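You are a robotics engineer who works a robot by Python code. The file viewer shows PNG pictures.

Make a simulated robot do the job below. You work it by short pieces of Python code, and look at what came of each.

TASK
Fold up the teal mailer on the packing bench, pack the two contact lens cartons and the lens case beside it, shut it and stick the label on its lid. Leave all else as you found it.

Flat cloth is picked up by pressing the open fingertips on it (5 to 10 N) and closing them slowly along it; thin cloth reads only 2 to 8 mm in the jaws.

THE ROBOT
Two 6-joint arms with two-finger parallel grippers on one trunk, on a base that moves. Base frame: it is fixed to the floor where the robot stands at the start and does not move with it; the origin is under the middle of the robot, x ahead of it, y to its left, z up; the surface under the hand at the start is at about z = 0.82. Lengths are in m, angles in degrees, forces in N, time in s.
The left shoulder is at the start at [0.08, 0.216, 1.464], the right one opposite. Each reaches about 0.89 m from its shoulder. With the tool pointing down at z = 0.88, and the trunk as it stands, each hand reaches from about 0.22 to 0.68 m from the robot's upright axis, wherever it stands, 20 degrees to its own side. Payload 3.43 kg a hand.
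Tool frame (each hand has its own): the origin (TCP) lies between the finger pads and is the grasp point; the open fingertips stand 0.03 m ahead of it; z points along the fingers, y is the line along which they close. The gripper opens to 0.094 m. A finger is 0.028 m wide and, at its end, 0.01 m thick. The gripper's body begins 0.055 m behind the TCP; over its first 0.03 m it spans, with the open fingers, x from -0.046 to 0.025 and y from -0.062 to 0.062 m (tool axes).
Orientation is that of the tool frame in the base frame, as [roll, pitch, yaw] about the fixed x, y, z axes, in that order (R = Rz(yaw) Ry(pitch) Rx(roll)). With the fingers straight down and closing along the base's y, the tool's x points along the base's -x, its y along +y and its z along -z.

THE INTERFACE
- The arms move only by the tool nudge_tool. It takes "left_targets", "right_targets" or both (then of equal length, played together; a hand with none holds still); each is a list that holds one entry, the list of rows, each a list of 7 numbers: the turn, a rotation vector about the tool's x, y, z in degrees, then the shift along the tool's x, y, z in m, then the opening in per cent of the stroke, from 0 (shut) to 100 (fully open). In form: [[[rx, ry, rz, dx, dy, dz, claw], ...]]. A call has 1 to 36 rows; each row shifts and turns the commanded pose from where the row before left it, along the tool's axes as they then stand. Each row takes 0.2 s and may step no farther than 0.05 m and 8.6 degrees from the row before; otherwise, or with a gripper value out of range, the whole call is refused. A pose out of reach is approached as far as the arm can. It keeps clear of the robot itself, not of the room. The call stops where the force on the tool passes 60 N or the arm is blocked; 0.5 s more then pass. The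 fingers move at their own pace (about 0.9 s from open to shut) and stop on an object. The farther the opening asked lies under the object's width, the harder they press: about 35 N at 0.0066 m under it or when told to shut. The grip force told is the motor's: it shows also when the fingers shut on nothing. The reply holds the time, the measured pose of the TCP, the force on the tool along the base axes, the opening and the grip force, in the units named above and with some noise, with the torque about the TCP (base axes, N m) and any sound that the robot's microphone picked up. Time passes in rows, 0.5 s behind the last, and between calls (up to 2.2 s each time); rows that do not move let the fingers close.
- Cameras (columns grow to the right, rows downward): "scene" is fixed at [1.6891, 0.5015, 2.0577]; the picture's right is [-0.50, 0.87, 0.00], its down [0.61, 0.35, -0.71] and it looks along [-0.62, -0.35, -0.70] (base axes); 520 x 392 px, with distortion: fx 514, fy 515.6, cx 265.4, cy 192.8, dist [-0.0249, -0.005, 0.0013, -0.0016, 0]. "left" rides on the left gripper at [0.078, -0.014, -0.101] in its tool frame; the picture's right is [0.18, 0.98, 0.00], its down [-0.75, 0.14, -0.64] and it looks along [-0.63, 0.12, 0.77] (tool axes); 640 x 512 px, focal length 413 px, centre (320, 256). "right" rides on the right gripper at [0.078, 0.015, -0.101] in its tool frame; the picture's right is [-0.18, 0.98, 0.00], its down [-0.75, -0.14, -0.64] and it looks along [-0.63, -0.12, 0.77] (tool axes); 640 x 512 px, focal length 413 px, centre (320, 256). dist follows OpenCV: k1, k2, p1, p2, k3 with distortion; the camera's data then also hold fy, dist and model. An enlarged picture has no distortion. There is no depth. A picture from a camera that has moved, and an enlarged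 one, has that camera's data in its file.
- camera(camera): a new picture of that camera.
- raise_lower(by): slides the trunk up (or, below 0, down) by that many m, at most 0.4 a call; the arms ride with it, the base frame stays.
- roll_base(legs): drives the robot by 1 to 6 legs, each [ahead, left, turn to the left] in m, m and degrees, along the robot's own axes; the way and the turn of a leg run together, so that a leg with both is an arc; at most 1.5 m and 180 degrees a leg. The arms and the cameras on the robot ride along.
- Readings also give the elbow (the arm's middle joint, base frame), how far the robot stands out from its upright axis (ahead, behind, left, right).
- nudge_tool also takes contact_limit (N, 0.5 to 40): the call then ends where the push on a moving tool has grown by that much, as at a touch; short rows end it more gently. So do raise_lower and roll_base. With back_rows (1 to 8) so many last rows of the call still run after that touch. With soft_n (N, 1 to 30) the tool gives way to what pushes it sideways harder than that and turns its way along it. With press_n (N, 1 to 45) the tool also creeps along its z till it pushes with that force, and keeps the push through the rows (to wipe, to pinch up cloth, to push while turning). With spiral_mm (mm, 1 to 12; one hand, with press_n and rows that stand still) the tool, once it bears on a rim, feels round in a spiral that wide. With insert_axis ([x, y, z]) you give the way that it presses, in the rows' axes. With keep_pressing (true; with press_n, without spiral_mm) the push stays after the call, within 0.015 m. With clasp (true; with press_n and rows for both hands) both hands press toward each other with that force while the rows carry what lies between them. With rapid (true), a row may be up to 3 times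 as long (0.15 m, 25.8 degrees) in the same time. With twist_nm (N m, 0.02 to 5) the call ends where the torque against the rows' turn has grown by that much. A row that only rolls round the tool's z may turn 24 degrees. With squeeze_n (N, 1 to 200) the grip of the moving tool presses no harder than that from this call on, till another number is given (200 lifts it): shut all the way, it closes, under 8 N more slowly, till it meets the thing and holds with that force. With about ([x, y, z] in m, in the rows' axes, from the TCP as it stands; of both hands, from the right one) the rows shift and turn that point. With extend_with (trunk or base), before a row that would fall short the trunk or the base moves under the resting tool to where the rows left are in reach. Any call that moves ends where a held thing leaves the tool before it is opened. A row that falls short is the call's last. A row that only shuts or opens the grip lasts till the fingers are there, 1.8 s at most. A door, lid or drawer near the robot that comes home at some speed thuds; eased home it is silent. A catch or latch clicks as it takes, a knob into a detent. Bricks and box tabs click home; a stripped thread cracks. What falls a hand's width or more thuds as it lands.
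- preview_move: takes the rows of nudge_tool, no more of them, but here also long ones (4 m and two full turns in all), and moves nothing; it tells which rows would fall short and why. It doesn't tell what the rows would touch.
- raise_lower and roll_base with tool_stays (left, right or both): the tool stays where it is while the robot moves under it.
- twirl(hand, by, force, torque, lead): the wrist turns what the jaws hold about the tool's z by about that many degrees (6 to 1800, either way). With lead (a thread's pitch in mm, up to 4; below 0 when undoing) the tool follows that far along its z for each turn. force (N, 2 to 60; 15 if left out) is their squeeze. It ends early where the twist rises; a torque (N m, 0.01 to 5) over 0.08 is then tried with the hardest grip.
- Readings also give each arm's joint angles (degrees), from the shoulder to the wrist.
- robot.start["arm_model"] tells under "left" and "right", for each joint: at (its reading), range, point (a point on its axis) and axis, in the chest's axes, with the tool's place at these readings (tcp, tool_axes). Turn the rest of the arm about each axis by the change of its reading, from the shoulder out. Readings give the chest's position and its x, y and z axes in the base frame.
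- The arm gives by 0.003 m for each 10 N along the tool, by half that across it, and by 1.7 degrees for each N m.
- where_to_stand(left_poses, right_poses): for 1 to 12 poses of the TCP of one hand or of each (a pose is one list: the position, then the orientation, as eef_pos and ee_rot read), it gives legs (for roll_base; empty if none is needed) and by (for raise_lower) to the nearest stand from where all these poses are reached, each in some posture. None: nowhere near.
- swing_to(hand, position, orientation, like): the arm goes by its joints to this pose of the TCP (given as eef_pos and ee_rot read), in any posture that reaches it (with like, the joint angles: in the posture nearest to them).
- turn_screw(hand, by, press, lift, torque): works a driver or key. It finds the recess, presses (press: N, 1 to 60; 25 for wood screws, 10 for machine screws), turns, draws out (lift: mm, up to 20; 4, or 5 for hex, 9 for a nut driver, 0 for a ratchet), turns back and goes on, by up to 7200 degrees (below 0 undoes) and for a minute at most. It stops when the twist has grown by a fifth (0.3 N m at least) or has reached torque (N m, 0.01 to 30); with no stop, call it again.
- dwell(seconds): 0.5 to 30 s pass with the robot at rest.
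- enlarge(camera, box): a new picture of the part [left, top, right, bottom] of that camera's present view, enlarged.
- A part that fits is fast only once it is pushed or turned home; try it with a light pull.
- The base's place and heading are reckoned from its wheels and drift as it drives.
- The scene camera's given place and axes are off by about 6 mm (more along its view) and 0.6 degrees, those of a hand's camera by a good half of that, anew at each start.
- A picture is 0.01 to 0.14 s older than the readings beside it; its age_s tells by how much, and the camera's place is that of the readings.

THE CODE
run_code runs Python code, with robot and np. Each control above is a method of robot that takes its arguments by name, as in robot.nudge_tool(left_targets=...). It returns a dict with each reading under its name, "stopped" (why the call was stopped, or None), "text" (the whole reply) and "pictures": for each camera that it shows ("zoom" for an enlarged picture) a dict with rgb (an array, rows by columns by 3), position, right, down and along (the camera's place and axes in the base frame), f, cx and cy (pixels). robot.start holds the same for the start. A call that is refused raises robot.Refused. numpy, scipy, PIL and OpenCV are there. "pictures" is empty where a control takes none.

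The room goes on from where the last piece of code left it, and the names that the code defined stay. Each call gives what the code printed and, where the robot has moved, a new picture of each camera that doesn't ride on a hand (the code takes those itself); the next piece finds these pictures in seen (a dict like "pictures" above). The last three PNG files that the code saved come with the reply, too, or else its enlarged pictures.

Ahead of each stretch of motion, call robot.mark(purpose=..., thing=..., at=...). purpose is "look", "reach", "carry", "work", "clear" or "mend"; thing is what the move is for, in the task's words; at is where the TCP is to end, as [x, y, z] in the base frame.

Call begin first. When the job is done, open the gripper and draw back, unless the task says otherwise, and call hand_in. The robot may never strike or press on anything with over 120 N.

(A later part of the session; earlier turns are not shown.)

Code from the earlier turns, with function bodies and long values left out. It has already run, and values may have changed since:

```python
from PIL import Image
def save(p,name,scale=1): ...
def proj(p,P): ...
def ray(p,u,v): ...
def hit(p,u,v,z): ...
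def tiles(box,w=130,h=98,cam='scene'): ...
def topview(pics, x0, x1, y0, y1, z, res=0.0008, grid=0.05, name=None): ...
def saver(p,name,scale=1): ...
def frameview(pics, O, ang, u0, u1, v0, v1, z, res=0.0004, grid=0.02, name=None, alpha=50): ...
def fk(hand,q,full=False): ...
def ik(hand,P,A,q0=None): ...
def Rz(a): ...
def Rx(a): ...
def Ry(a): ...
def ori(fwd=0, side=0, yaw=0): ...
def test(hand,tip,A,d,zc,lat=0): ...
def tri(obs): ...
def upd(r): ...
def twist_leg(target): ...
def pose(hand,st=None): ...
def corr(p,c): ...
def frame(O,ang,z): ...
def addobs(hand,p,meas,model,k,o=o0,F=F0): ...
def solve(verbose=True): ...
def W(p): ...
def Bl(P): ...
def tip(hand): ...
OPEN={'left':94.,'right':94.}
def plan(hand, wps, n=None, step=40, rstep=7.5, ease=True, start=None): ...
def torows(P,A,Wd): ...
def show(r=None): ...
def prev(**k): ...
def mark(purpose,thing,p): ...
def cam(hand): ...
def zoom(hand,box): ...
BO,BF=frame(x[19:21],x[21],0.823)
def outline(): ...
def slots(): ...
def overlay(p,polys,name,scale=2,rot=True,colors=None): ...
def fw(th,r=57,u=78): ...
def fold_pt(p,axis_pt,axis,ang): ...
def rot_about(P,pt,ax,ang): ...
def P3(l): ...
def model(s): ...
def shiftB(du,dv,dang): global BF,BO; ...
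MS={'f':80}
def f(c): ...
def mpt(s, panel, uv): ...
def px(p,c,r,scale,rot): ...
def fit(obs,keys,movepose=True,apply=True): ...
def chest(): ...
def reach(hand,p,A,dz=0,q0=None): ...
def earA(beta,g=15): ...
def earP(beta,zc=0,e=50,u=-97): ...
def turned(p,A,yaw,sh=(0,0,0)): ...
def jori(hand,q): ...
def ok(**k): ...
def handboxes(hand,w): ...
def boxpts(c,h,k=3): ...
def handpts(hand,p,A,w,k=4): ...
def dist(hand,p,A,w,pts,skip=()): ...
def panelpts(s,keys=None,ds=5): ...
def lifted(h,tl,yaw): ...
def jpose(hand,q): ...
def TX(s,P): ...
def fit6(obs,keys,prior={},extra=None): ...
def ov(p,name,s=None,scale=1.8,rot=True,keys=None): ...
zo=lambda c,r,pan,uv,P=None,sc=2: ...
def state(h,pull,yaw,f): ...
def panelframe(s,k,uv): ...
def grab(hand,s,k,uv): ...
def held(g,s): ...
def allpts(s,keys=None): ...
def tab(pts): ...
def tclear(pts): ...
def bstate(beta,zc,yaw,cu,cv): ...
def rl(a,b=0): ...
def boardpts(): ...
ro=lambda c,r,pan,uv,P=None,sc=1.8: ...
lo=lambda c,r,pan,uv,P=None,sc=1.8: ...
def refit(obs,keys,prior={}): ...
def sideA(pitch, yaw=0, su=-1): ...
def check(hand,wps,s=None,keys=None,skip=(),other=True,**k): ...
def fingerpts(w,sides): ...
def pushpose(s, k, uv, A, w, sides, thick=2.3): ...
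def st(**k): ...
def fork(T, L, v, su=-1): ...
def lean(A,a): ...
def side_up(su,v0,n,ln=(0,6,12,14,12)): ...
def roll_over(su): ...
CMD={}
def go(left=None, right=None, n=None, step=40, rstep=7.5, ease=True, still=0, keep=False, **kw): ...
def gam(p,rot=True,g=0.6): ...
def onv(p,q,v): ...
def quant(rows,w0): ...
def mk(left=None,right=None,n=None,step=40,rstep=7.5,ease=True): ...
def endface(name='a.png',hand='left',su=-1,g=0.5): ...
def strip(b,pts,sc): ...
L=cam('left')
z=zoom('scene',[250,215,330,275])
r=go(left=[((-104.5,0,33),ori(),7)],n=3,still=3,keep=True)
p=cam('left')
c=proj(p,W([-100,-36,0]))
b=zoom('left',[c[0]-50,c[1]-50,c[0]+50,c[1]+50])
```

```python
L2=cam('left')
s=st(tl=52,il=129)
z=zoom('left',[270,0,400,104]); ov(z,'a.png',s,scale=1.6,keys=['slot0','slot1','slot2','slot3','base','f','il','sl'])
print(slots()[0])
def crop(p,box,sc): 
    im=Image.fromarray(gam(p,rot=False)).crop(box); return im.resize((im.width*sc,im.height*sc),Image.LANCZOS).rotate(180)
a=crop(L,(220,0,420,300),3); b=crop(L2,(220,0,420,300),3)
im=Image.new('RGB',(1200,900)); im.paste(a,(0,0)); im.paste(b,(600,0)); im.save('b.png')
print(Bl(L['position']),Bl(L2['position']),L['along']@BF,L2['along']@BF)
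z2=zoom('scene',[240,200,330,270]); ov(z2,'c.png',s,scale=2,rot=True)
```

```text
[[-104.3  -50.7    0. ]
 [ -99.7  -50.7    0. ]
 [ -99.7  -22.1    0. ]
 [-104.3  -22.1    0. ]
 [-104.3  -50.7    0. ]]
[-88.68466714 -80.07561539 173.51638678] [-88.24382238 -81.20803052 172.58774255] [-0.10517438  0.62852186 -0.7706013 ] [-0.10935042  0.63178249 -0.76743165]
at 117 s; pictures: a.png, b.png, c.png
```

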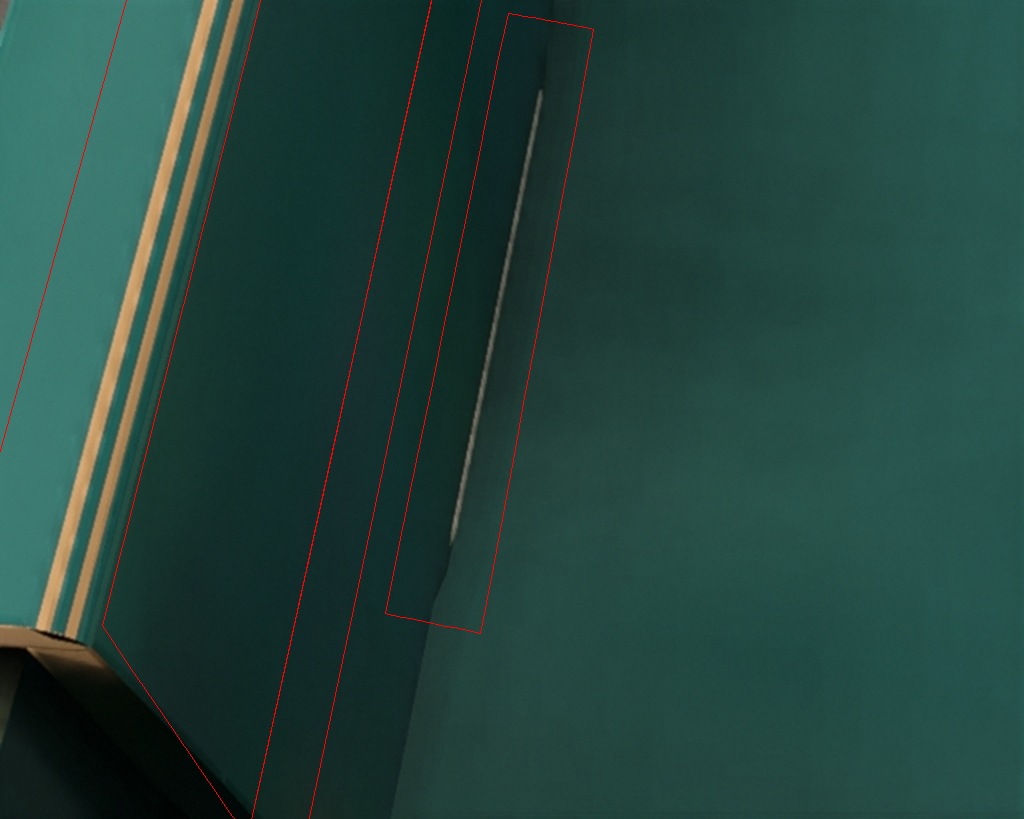

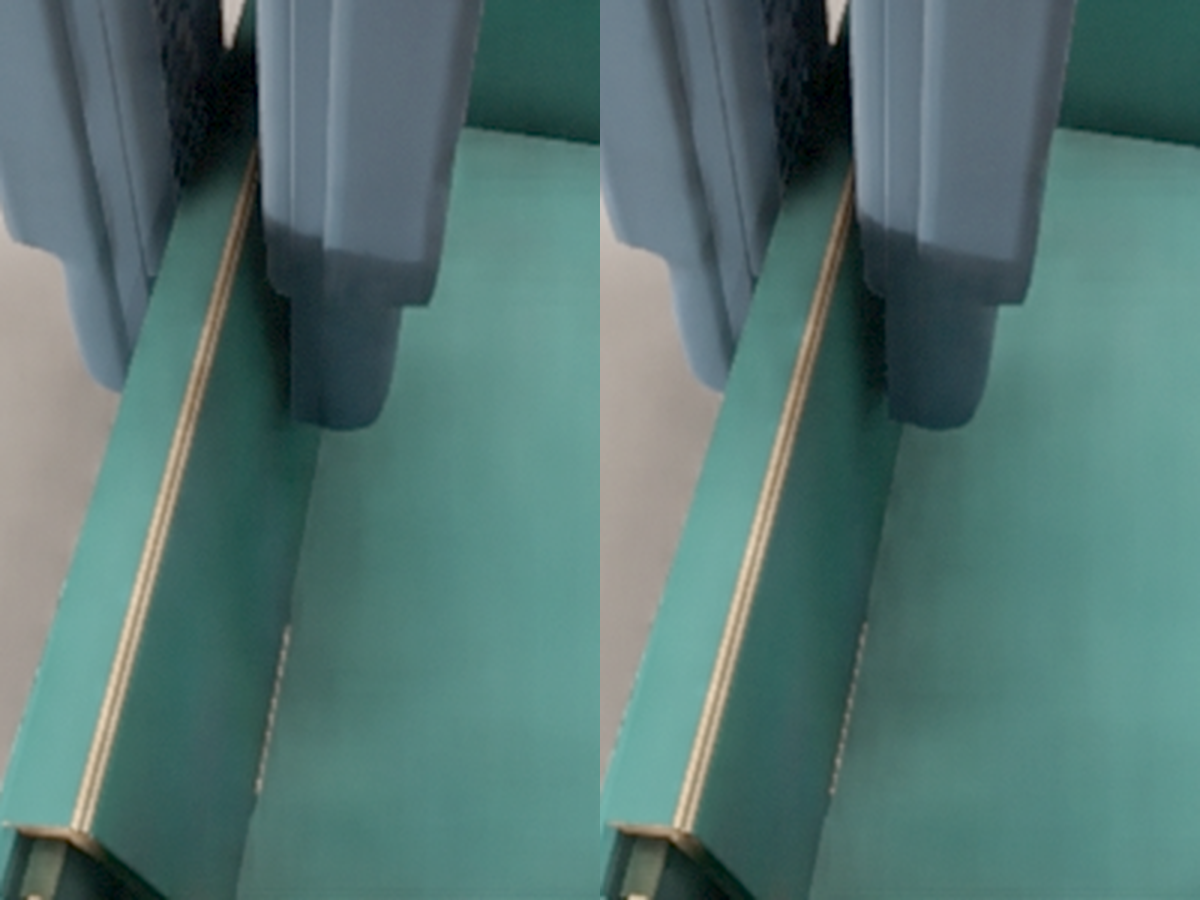

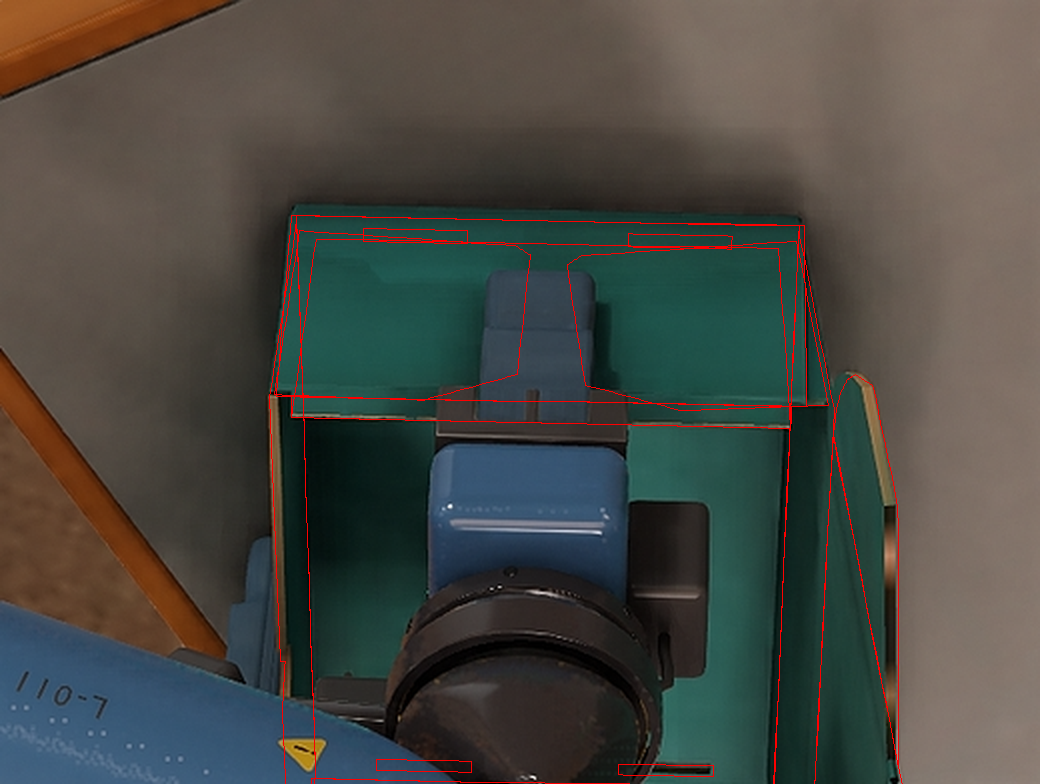

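```python
MS.update(tl=52,il=126)
wp=[((-105.5,0,33),ori(),11.5),((-105.5,0,0),ori(),11.5)]
check('left',[((-105.5,0,4),ori(),12)],keys=['f','b','lid','wl','flap'],step=10)
ok(left=wp)
```

```text
left box [(41, 'box'), (40, 'box'), (38, 'box'), (36, 'box'), (35, 'box'), (34, 'box')]
   board 315 bench 6 other hand (24, 'body')
every row is in reach
at 117 s; pictures: scene
```

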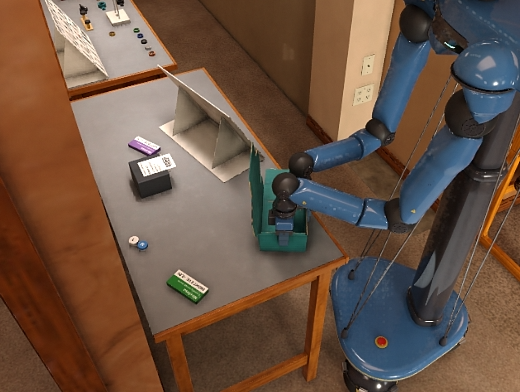

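```python
mark('work','left side wall of the mailer',(-106,0,4))
a=mk(left=[((-105,0,32),ori(),11.5),((-106,0,0),ori(),11.5)],step=8)
rows=a['left_targets'][0]; rows=[[0,0,0,0,0,0,11.5/.94]]+[r[:6]+[11.5/.94] for r in rows]
r=upd(robot.nudge_tool(left_targets=[rows],contact_limit=22)); OPEN['left']=11.5
CMD['left']=(np.array([-106,0,0.]),ori())
if r['stopped']: CMD.pop('left')
show(r)
z=zoom('left',[270,0,400,104]); L3=cam('left'); Image.fromarray(gam(L3,g=0.7)).resize((1152,922),Image.LANCZOS).save('b.png')
p=L3; c=proj(p,W([-100,-36,0]))
b=zoom('left',[c[0]-50,max(0,c[1]-50),c[0]+50,max(0,c[1]-50)+100]); Image.fromarray(gam(b,g=0.6)).resize((900,900),Image.LANCZOS).save('a.png')
```

```text
time: 119.7 | left joints allow a turn about the tool's z of: [180.0, -160.0] | stopped: None
  left tip [-105.9   -0.5    6.9] z [ 0.     0.009 -1.   ] y [-1.  0. -0.] w 13.5 grip 10.6 F [-2.4  0.5 12. ] T [-0.02  0.13  0.01]
  right tip [ 25.5 -44.   -1.1] z [-0.003  0.019 -1.   ] y [-0.    -1.    -0.019] w 60.7 grip 0.0 F [ 2.5 -5.2 19.7] T [ 0.6 -0.1 -0.1]
at 120 s; pictures: scene, b.png, a.png
```

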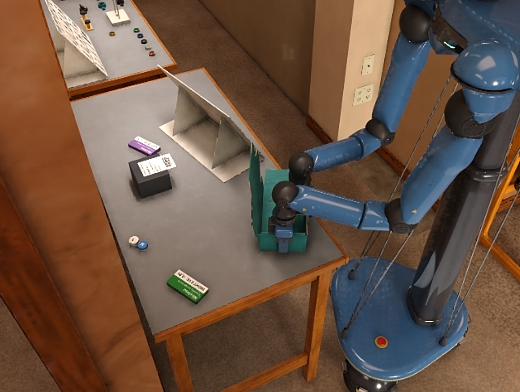

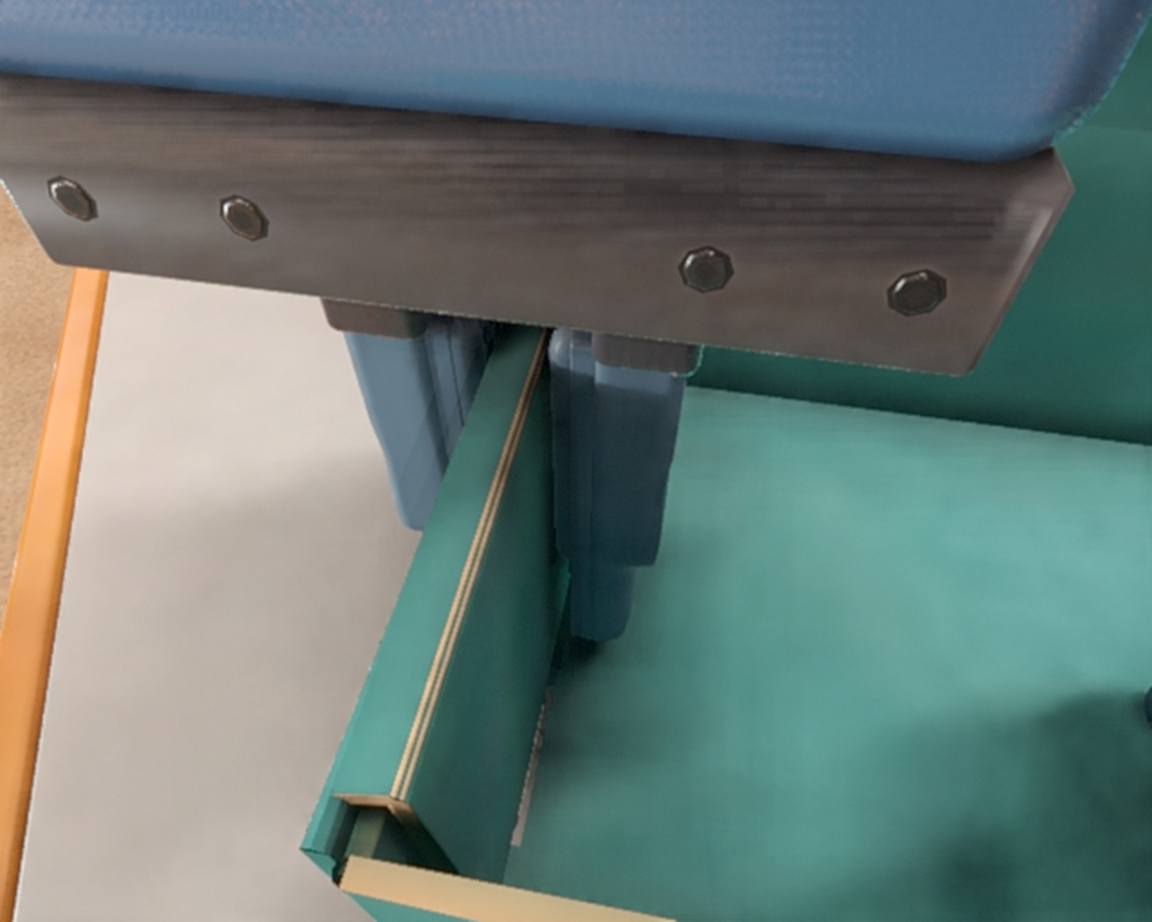

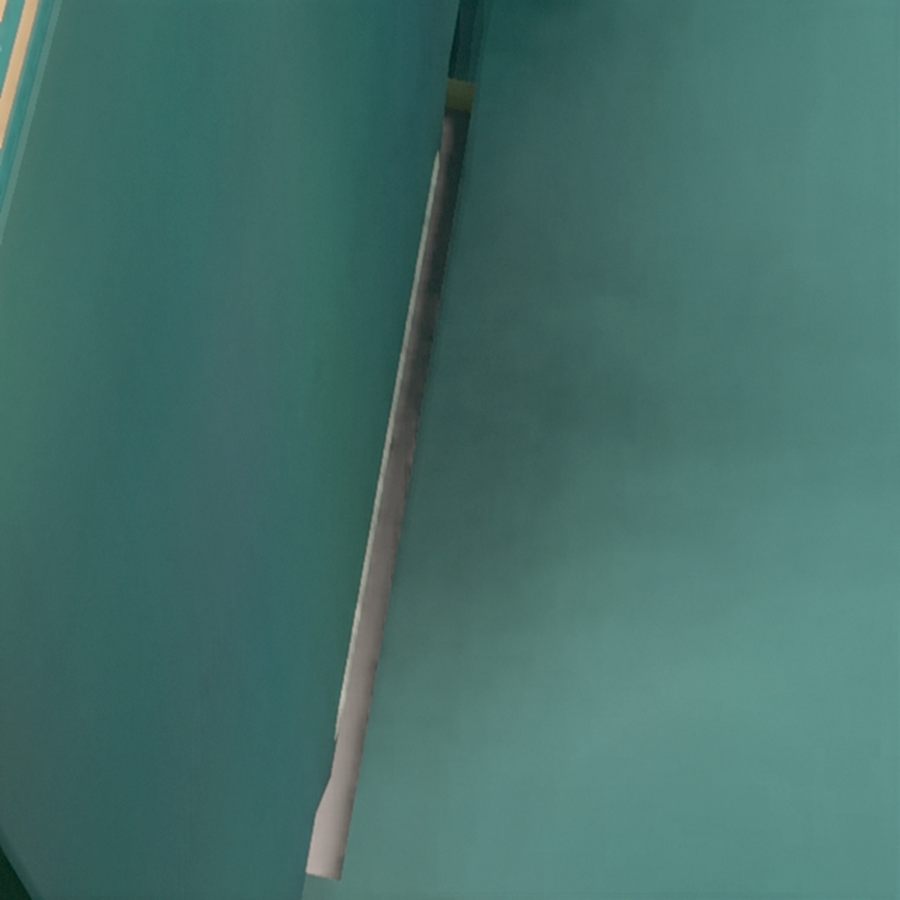

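```python
def tabview(name='a.png',hand='left',su=-1):
    p=cam(hand); c=proj(p,W([su*101,-36,0])); c=np.clip(c,[50,50],[590,462])
    b=zoom(hand,[c[0]-50,c[1]-50,c[0]+50,c[1]+50]); Image.fromarray(gam(b,g=0.6)).resize((900,900),Image.LANCZOS).save(name); return b
mark('work','left side wall of the mailer',(-106,0,3))
r=go(left=[((-106.5,0,-0.2),ori(),7),((-106.5,0,-7),ori(),7)],n=5,ease=False,still=2,keep=True)
tabview('a.png'); endface('b.png');
```

```text
time: 121.4 | left joints allow a turn about the tool's z of: [180.0, -160.0] | stopped: None
  left tip [-106.8   -0.9    5.8] z [-0.002  0.009 -1.   ] y [-1.     0.     0.002] w 12.5 grip 35.0 F [-3.7 -2.6 27.6] T [-0.13  0.07  0.  ]
  right tip [ 25.5 -44.   -1.2] z [-0.002  0.023 -1.   ] y [-0.    -1.    -0.023] w 61.0 grip 0.1 F [ 3.4 -2.1 19. ] T [ 0.58 -0.08 -0.06]
at 121 s; pictures: scene, a.png, b.png
```

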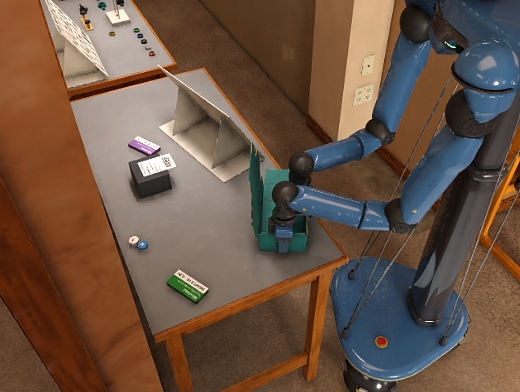

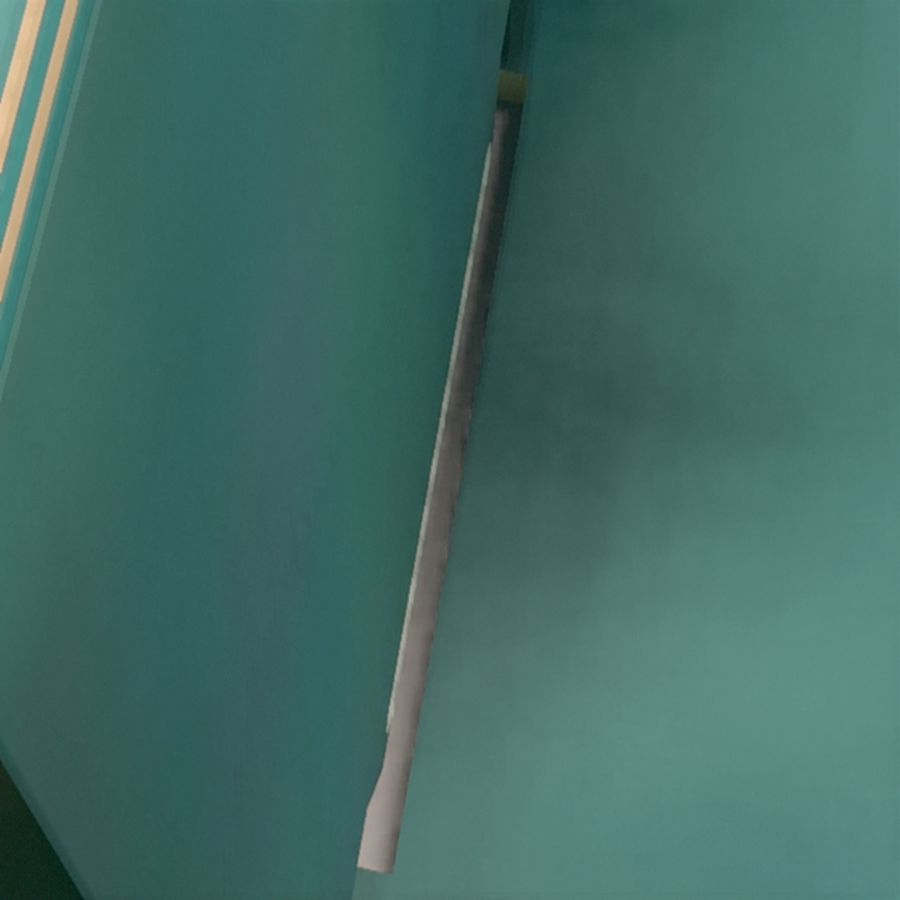

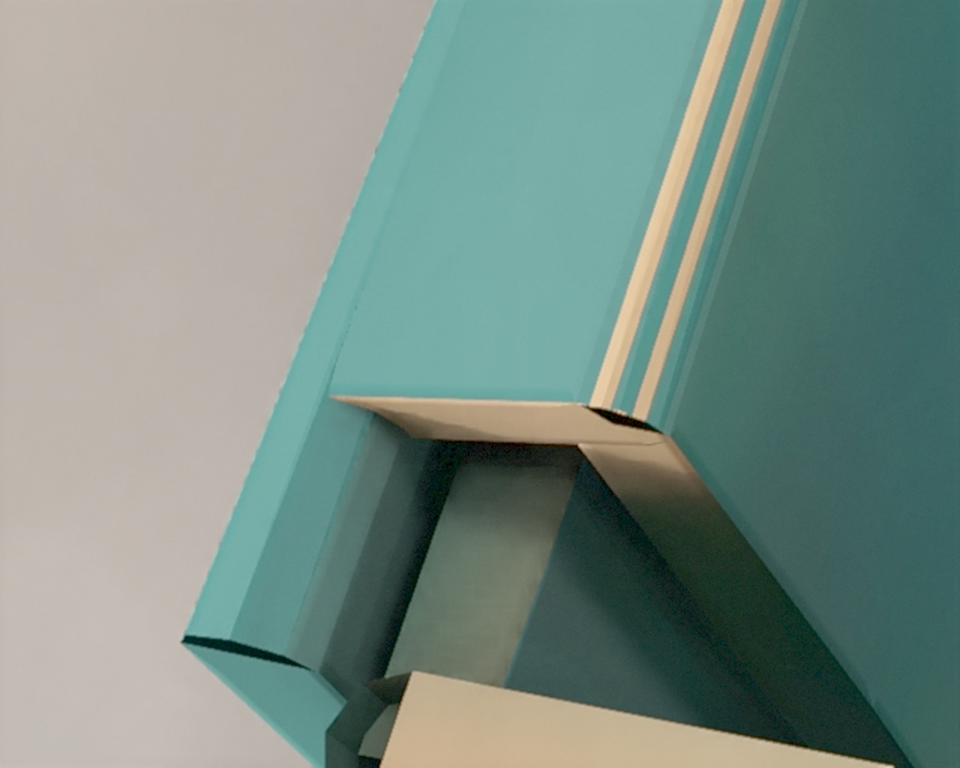

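```python
b=tabview('a.png'); print(b['rgb'].shape); sc=900/b['rgb'].shape[1]
def onz(p,q,z):
    d=BF.T@ray(p,*q); o=Bl(p['position']); return o+d*(z-o[2])/d[2]
im=np.array(Image.open('a.png'))
Image.fromarray(np.hstack([im[0:250,400:600],im[650:900,300:500]])).resize((1200,750),Image.LANCZOS).save('b.png')
print('camera',Bl(b['position']))
for nm,q in dict(slot_far_top=(526,75),slot_far_bot=(524,106),slot_near=(393,872)).items(): print(nm,np.round(onz(b,px(b,*q,sc,1),0),2))
for h in(-2,0,2,4,6):
    print(h,[np.round(onz(b,px(b,*q,sc,1),h),1).tolist() for q in[(491,141),(387,736),(500,62),(383,766),(367,808)]])
```

```text
(512, 640, 3)
camera [-85.35104173 -80.71214535 140.65210424]
slot_far_top [-99.96 -22.19   0.  ]
slot_far_bot [-99.74 -23.75   0.  ]
slot_near [-98.57 -57.04   0.  ]
-2 [[-101.2, -25.0, -2.0], [-100.2, -51.7, -2.0], [-101.6, -20.9, -2.0], [-100.1, -52.9, -2.0], [-100.4, -54.6, -2.0]]
0 [[-101.0, -25.8, 0.0], [-100.0, -52.1, 0.0], [-101.4, -21.8, 0.0], [-99.9, -53.2, 0.0], [-100.2, -54.9, 0.0]]
2 [[-100.7, -26.5, 2.0], [-99.8, -52.5, 2.0], [-101.1, -22.6, 2.0], [-99.7, -53.6, 2.0], [-100.0, -55.3, 2.0]]
4 [[-100.5, -27.3, 4.0], [-99.6, -52.9, 4.0], [-100.9, -23.4, 4.0], [-99.5, -54.0, 4.0], [-99.8, -55.7, 4.0]]
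6 [[-100.3, -28.1, 6.0], [-99.4, -53.3, 6.0], [-100.7, -24.3, 6.0], [-99.3, -54.4, 6.0], [-99.6, -56.0, 6.0]]
at 121 s; pictures: a.png, b.png
```

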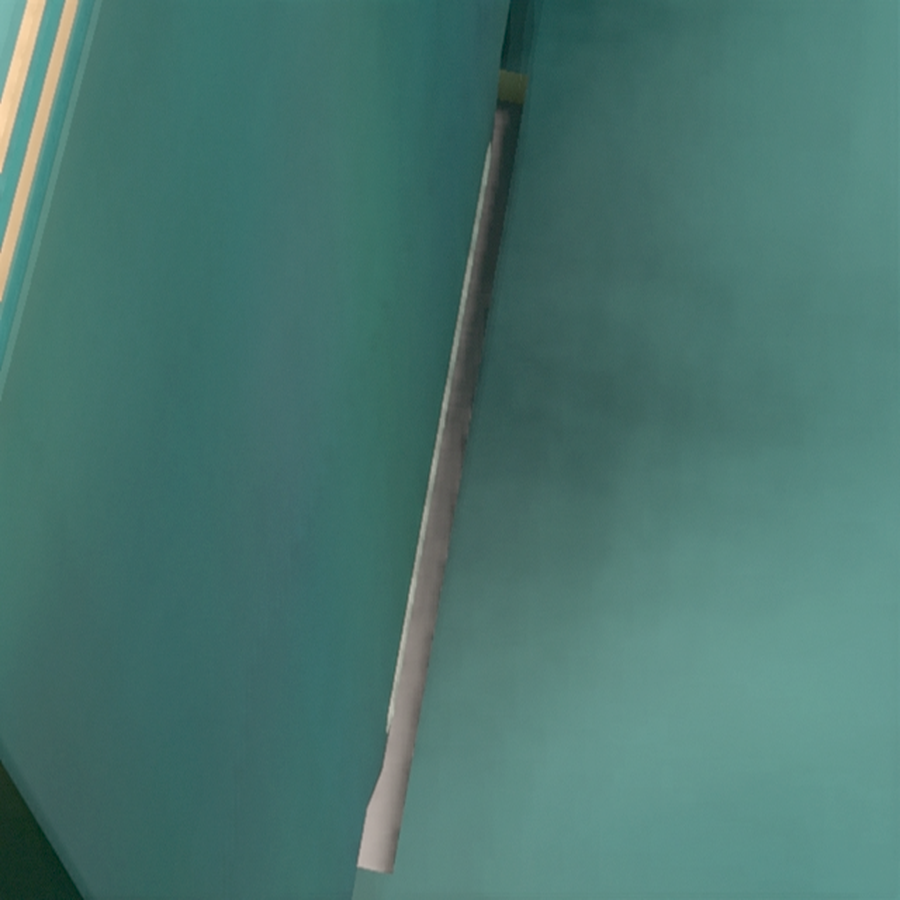

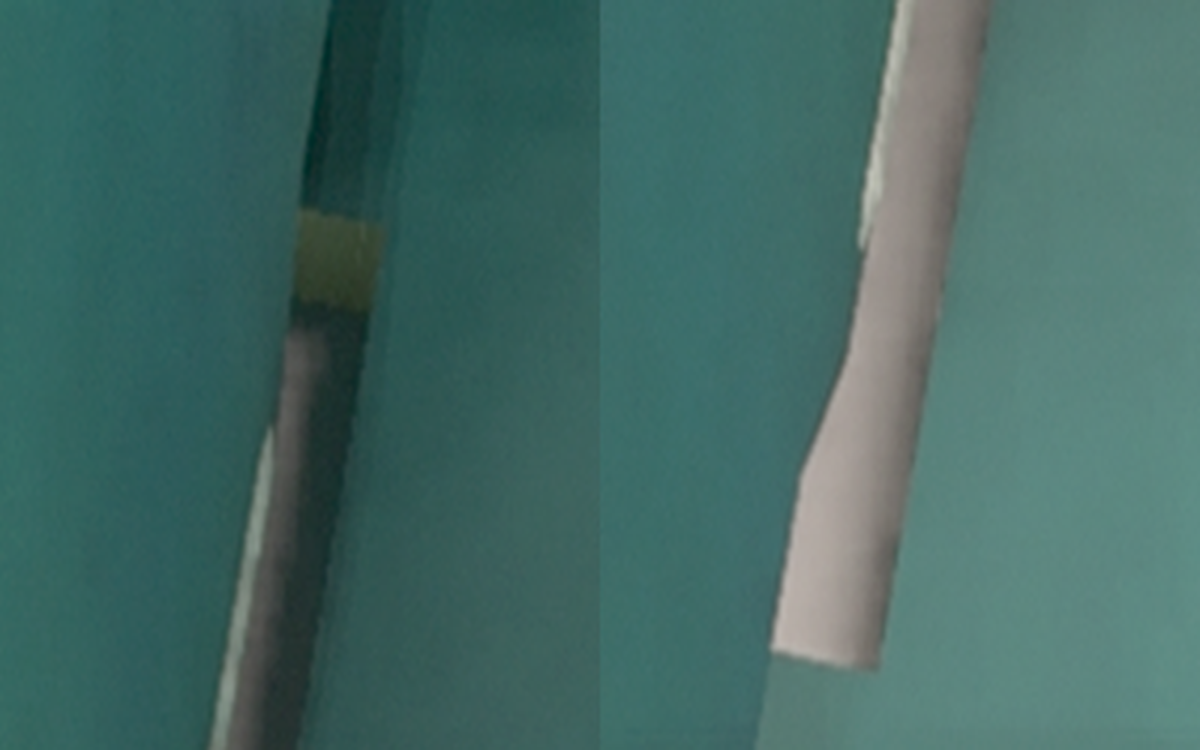

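```python
def tabview(name='a.png',hand='left',su=-1):
    p=cam(hand); c=proj(p,W([su*101,-36,0])); c=np.clip(c,[62,50],[578,462])
    b=zoom(hand,[c[0]-62,c[1]-50,c[0]+62,c[1]+50]); Image.fromarray(gam(b,g=0.6)).resize((1280,1024),Image.LANCZOS).save(name); return b
pq=lambda c,r:np.array([640-c*640/900,512-r*512/900])
for nm,q in dict(slot_far_top=(527,75),slot_far_bot=(524,104),slot_near=(393,873)).items(): print(nm,np.round(onz(b,pq(*q),0),2))
for h in(-2,0,2,4,6):
    print(h,[np.round(onz(b,pq(*q),h),1).tolist() for q in[(491,141),(387,734),(501,58),(383,768),(367,808)]])
print(slots())
```

```text
slot_far_top [-100.06  -21.43    0.  ]
slot_far_bot [-99.97 -22.62   0.  ]
slot_near [-100.07  -50.61    0.  ]
-2 [[-101.5, -23.6, -2.0], [-101.6, -45.8, -2.0], [-101.7, -20.1, -2.0], [-101.5, -46.9, -2.0], [-101.9, -48.3, -2.0]]
0 [[-101.3, -24.4, 0.0], [-101.3, -46.3, 0.0], [-101.5, -21.0, -0.0], [-101.3, -47.4, 0.0], [-101.6, -48.8, 0.0]]
2 [[-101.0, -25.2, 2.0], [-101.1, -46.8, 2.0], [-101.2, -21.8, 2.0], [-101.0, -47.9, 2.0], [-101.4, -49.3, 2.0]]
4 [[-100.8, -26.0, 4.0], [-100.9, -47.3, 4.0], [-101.0, -22.7, 4.0], [-100.8, -48.4, 4.0], [-101.2, -49.7, 4.0]]
6 [[-100.6, -26.8, 6.0], [-100.7, -47.8, 6.0], [-100.8, -23.5, 6.0], [-100.6, -48.8, 6.0], [-101.0, -50.2, 6.0]]
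[array([[-104.3,  -50.7,    0. ],
       [ -99.7,  -50.7,    0. ],
       [ -99.7,  -22.1,    0. ],
       [-104.3,  -22.1,    0. ],
       [-104.3,  -50.7,    0. ]]), array([[-104.3,   22.1,    0. ],
       [ -99.7,   22.1,    0. ],
       [ -99.7,   50.7,    0. ],
       [-104.3,   50.7,    0. ],
       [-104.3,   22.1,    0. ]]), array([[ 99.7, -50.7,   0. ],
       [104.3, -50.7,   0. ],
       [104.3, -22.1,   0. ],
       [ 99.7, -22.1,   0. ],
       [ 99.7, -50.7,   0. ]]), array([[ 99.7,  22.1,   0. ],
       [104.3,  22.1,   0. ],
       [104.3,  50.7,   0. ],
       [ 99.7,  50.7,   0. ],
       [ 99.7,  22.1,   0. ]])]
at 121 s; pictures: none, as the robot has not moved
```

```python
A=ori(25)
wp=[((-106,10,12),ori(12),11.5),((-106,22,18),A,11.5),((-106,22,9),A,11.5)]
check('left',wp,keys=['f','b','lid','wl','flap','base'],step=10,rstep=4)
check('left',wp,keys=['tl'],step=10,rstep=4,skip=('f0','f1','finger'))
ok(left=wp)
```

```text
left box [(6, 'finger'), (6, 'finger'), (7, 'finger'), (9, 'finger'), (9, 'finger'), (11, 'finger'), (12, 'finger'), (12, 'finger'), (9, 'finger'), (4, 'finger')]
   board 317 bench 6 other hand (24, 'body')
left box [(11, 'body'), (11, 'body'), (11, 'body'), (11, 'body'), (10, 'body'), (10, 'body'), (8, 'body'), (6, 'body'), (2, 'body'), (-3, 'body')]
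   board 317 bench 6 other hand (24, 'body')
every row is in reach
at 121 s; pictures: scene
```

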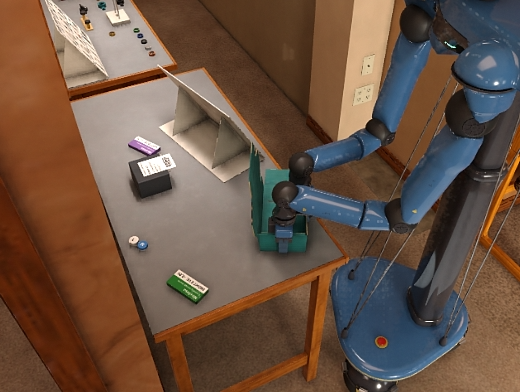

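```python
mark('work','left side wall of the mailer',(-106,20,10))
A=ori(25)
a=mk(left=[((-106.5,0,5),ori(),14.8),((-106.5,10,13),ori(12),14.8),((-106.5,20,18),A,14.8)],step=8,rstep=5)
rows=[r_[:6]+[14.8/.94] for r_ in a['left_targets'][0]]; print(len(rows))
r=upd(robot.nudge_tool(left_targets=[rows])); OPEN['left']=14.8; CMD['left']=(np.array([-106.5,20,18.]),A); show(r)
r=go(left=[((-106.5,20,17.8),A,11.4),((-106.5,20,-10),A,11.4)],step=4,ease=False,contact_limit=38,keep=True)
L3=cam('left'); Image.fromarray(gam(L3,g=0.7)).resize((1152,922),Image.LANCZOS).save('b.png')
z=zoom('scene',[250,215,330,275]); Image.fromarray(gam(z,g=0.6)).resize((1120,840),Image.LANCZOS).save('c.png')
b=tabview('a.png')
```

```text
8
time: 123.9 | left joints allow a turn about the tool's z of: [180.0, -160.0] | stopped: None
  left tip [-107.5   18.9   18.2] z [ 0.003  0.418 -0.909] y [-1.     0.003 -0.002] w 14.6 grip 0.1 F [ 1.4 -0.2  1.4] T [-0.01 -0.02  0.  ]
  right tip [ 26.7 -42.1  -0.8] z [-0.003  0.021 -1.   ] y [-0.    -1.    -0.021] w 60.9 grip 0.1 F [ 1.8 -4.  20.7] T [ 0.57 -0.1  -0.16]
time: 125.6 | left joints allow a turn about the tool's z of: [180.0, -160.0] | stopped: None
  left tip [-105.1   19.4    6.6] z [ 0.003  0.418 -0.908] y [-1.    -0.003 -0.005] w 13.5 grip 12.1 F [-3.5 -2.  36.2] T [-1.02  0.21  0.18]
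  right tip [ 26.7 -42.3  -1. ] z [-0.005  0.026 -1.   ] y [-0.    -1.    -0.026] w 61.1 grip 0.3 F [ 1.  -1.  20.2] T [ 0.69 -0.14 -0.11]
at 126 s; pictures: scene, b.png, c.png, a.png
```

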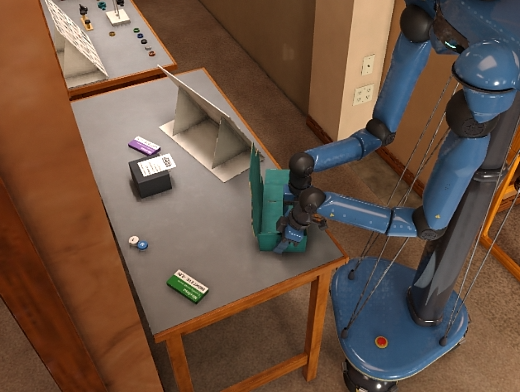

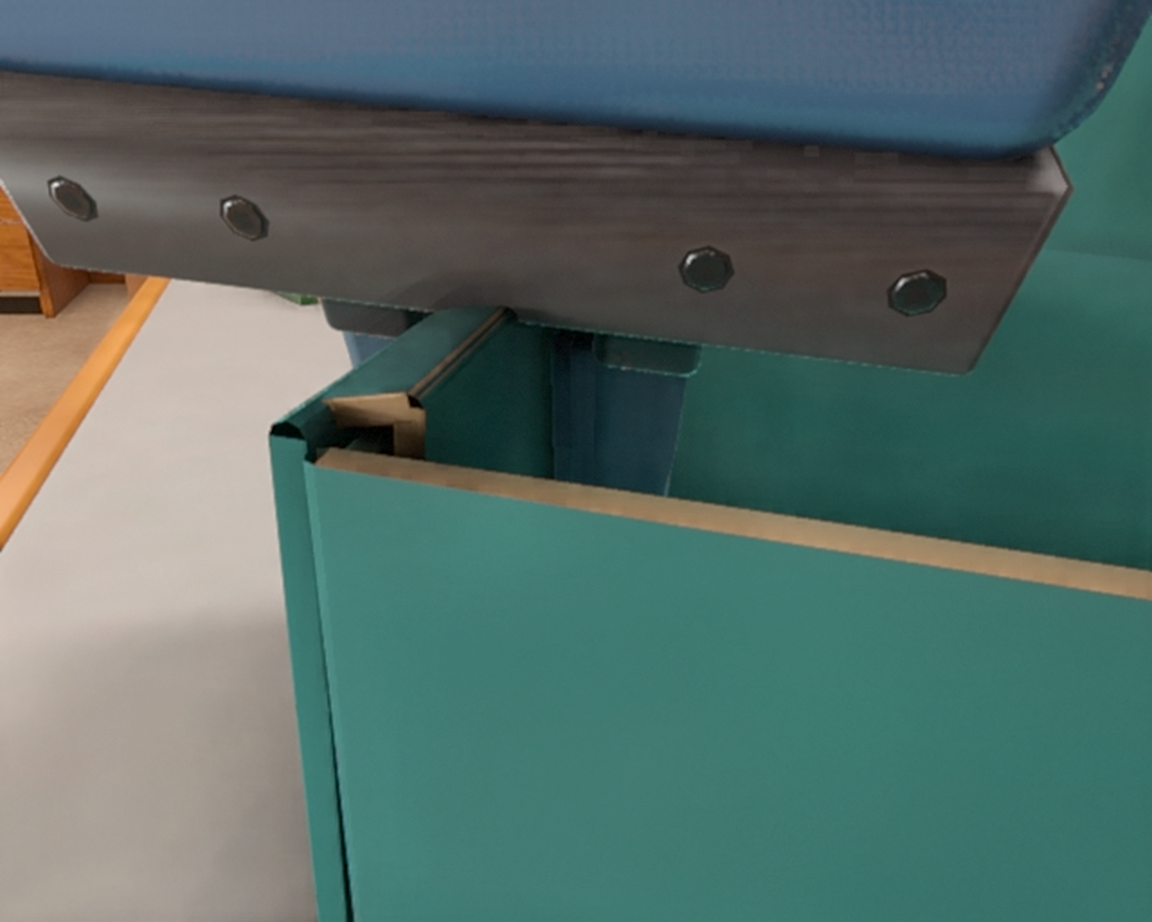

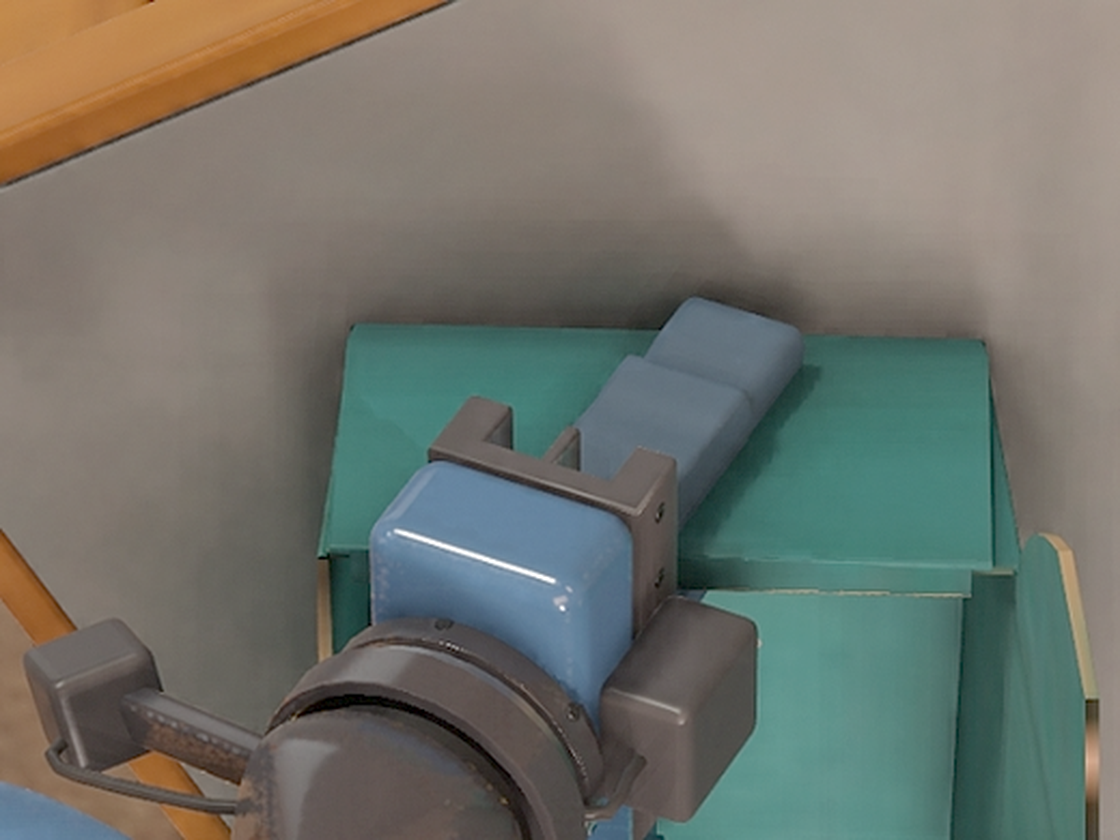

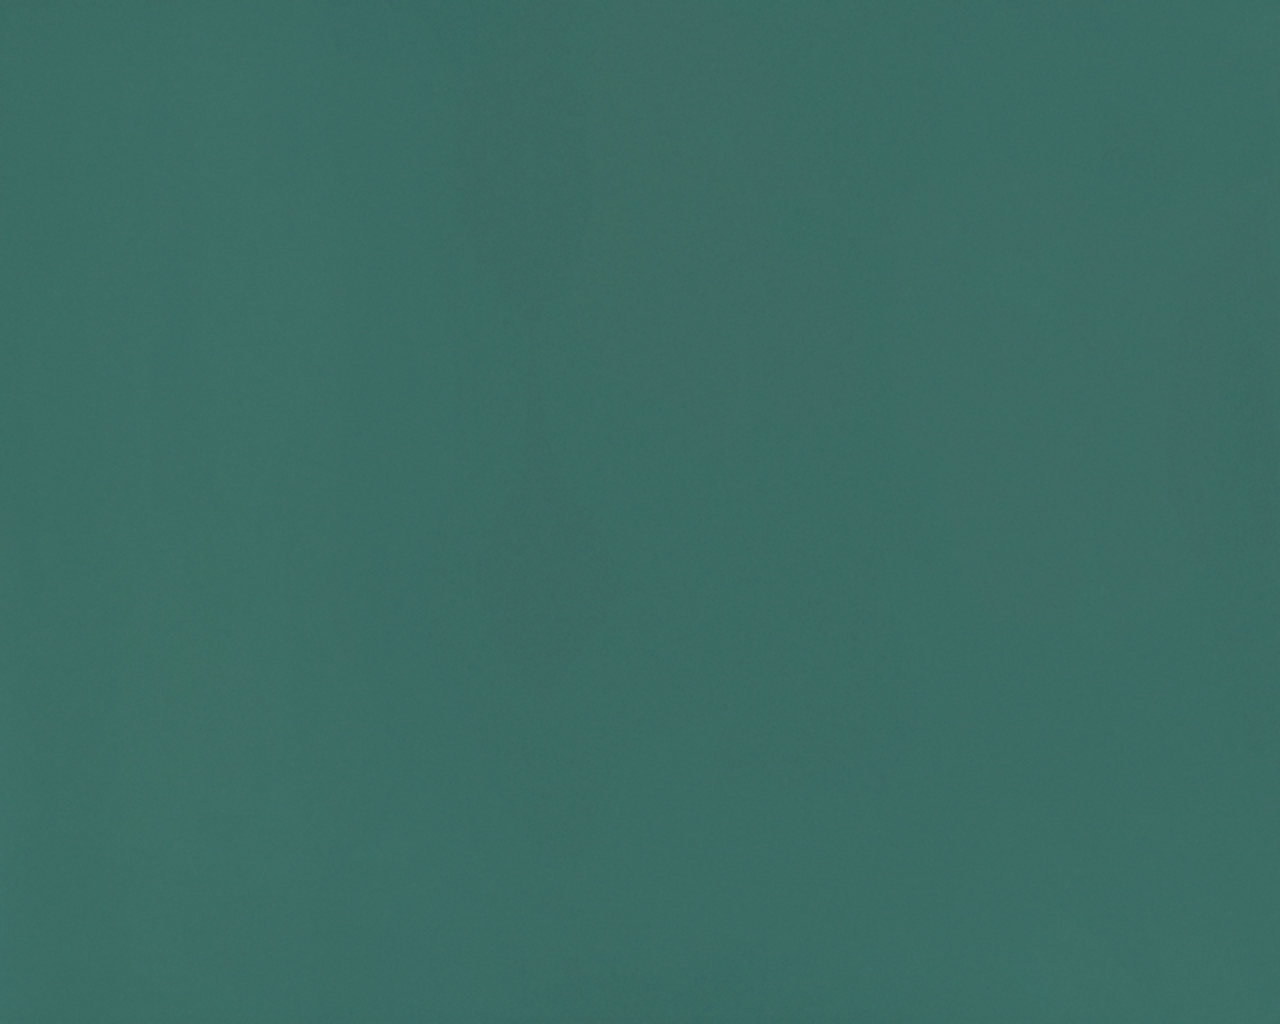

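```python
b=zoom('left',[390,230,510,326]); Image.fromarray(gam(b,g=0.5)).resize((1280,1024),Image.LANCZOS).save('a.png')
print(Bl(b['position']))
```

```text
[ -86.02421371 -110.50775842   95.75245611]
at 126 s; pictures: a.png
```

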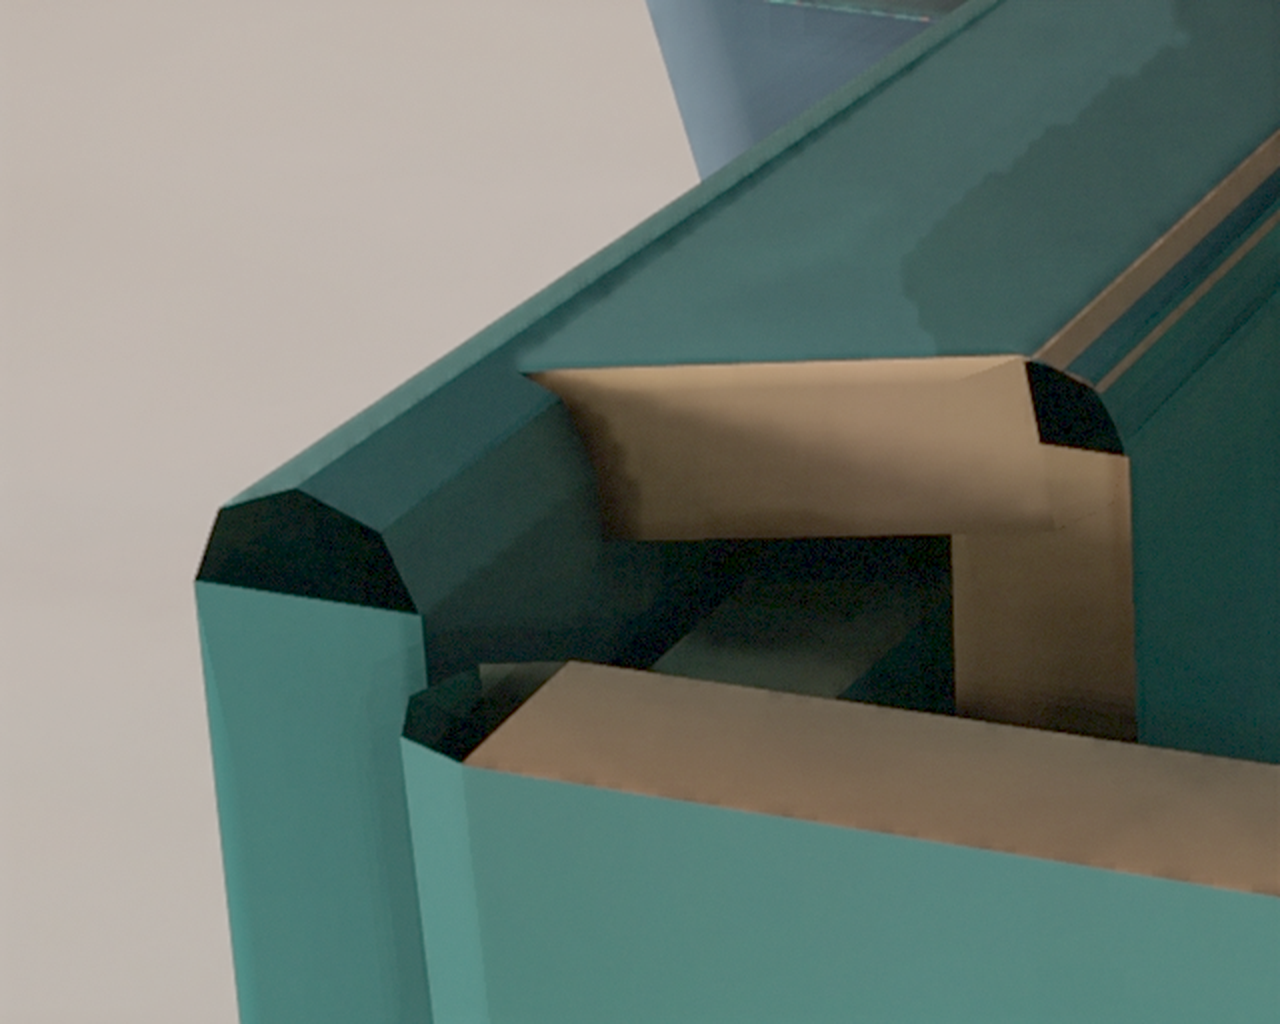

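```python
for v in(-66.3,-65.5):
    print(v,[np.round(onv(b,px(b,c,r,2,1),v)[[0,2]],2).tolist() for c,r in[(525,374),(1025,357),(615,540),(952,535),(1128,457),(1137,740),(956,714)]])
print('outer',[np.round(onv(b,px(b,c,r,2,1),-70.4)[[0,2]],2).tolist() for c,r in[(196,580),(420,615),(240,1020)]])
print('front top',[np.round(onv(b,px(b,c,r,2,1),v)[[0,2]],2).tolist() for c,r,v in[(467,765,-73),(1275,895,-73),(570,661,-70.7),(1275,765,-70.7)]])
r=robot.dwell(seconds=0.5) if False else None
```

```text
-66.3 [[-109.36, 75.8], [-103.33, 76.87], [-108.39, 73.85], [-104.25, 74.54], [-102.13, 75.82], [-102.06, 72.25], [-104.27, 72.24]]
-65.5 [[-109.78, 75.44], [-103.64, 76.53], [-108.8, 73.46], [-104.58, 74.16], [-102.42, 75.46], [-102.35, 71.83], [-104.6, 71.81]]
outer [[-111.2, 74.67], [-108.62, 74.65], [-111.27, 69.15]]
front top [[-106.79, 74.38], [-98.2, 74.3], [-106.77, 74.53], [-98.96, 74.54]]
at 126 s; pictures: none, as the robot has not moved
```

```python
mark('work','left side wall of the mailer',(-106,20,5))
r=go(left=[((-106.5,20,-16),A,11.4)],n=3,ease=False,still=2,keep=True)
b=zoom('left',[390,230,510,326]); Image.fromarray(gam(b,g=0.5)).resize((1280,1024),Image.LANCZOS).save('a.png')
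print(r['left_mean force'])
```

```text
time: 127.2 | left joints allow a turn about the tool's z of: [180.0, -160.0] | stopped: None
  left tip [-106.3   18.3    5. ] z [ 0.001  0.413 -0.911] y [-1.    -0.003 -0.003] w 13.7 grip 11.6 F [-5.8 -3.  45.8] T [-1.12  0.2   0.19]
  right tip [ 24.8 -43.   -1.8] z [-0.005  0.031 -0.999] y [-0.    -1.    -0.031] w 61.4 grip 1.2 F [ 1.6  1.3 20.6] T [ 0.73 -0.17 -0.08]
[1.88, 6.88, 47.62]
at 127 s; pictures: scene, a.png
```

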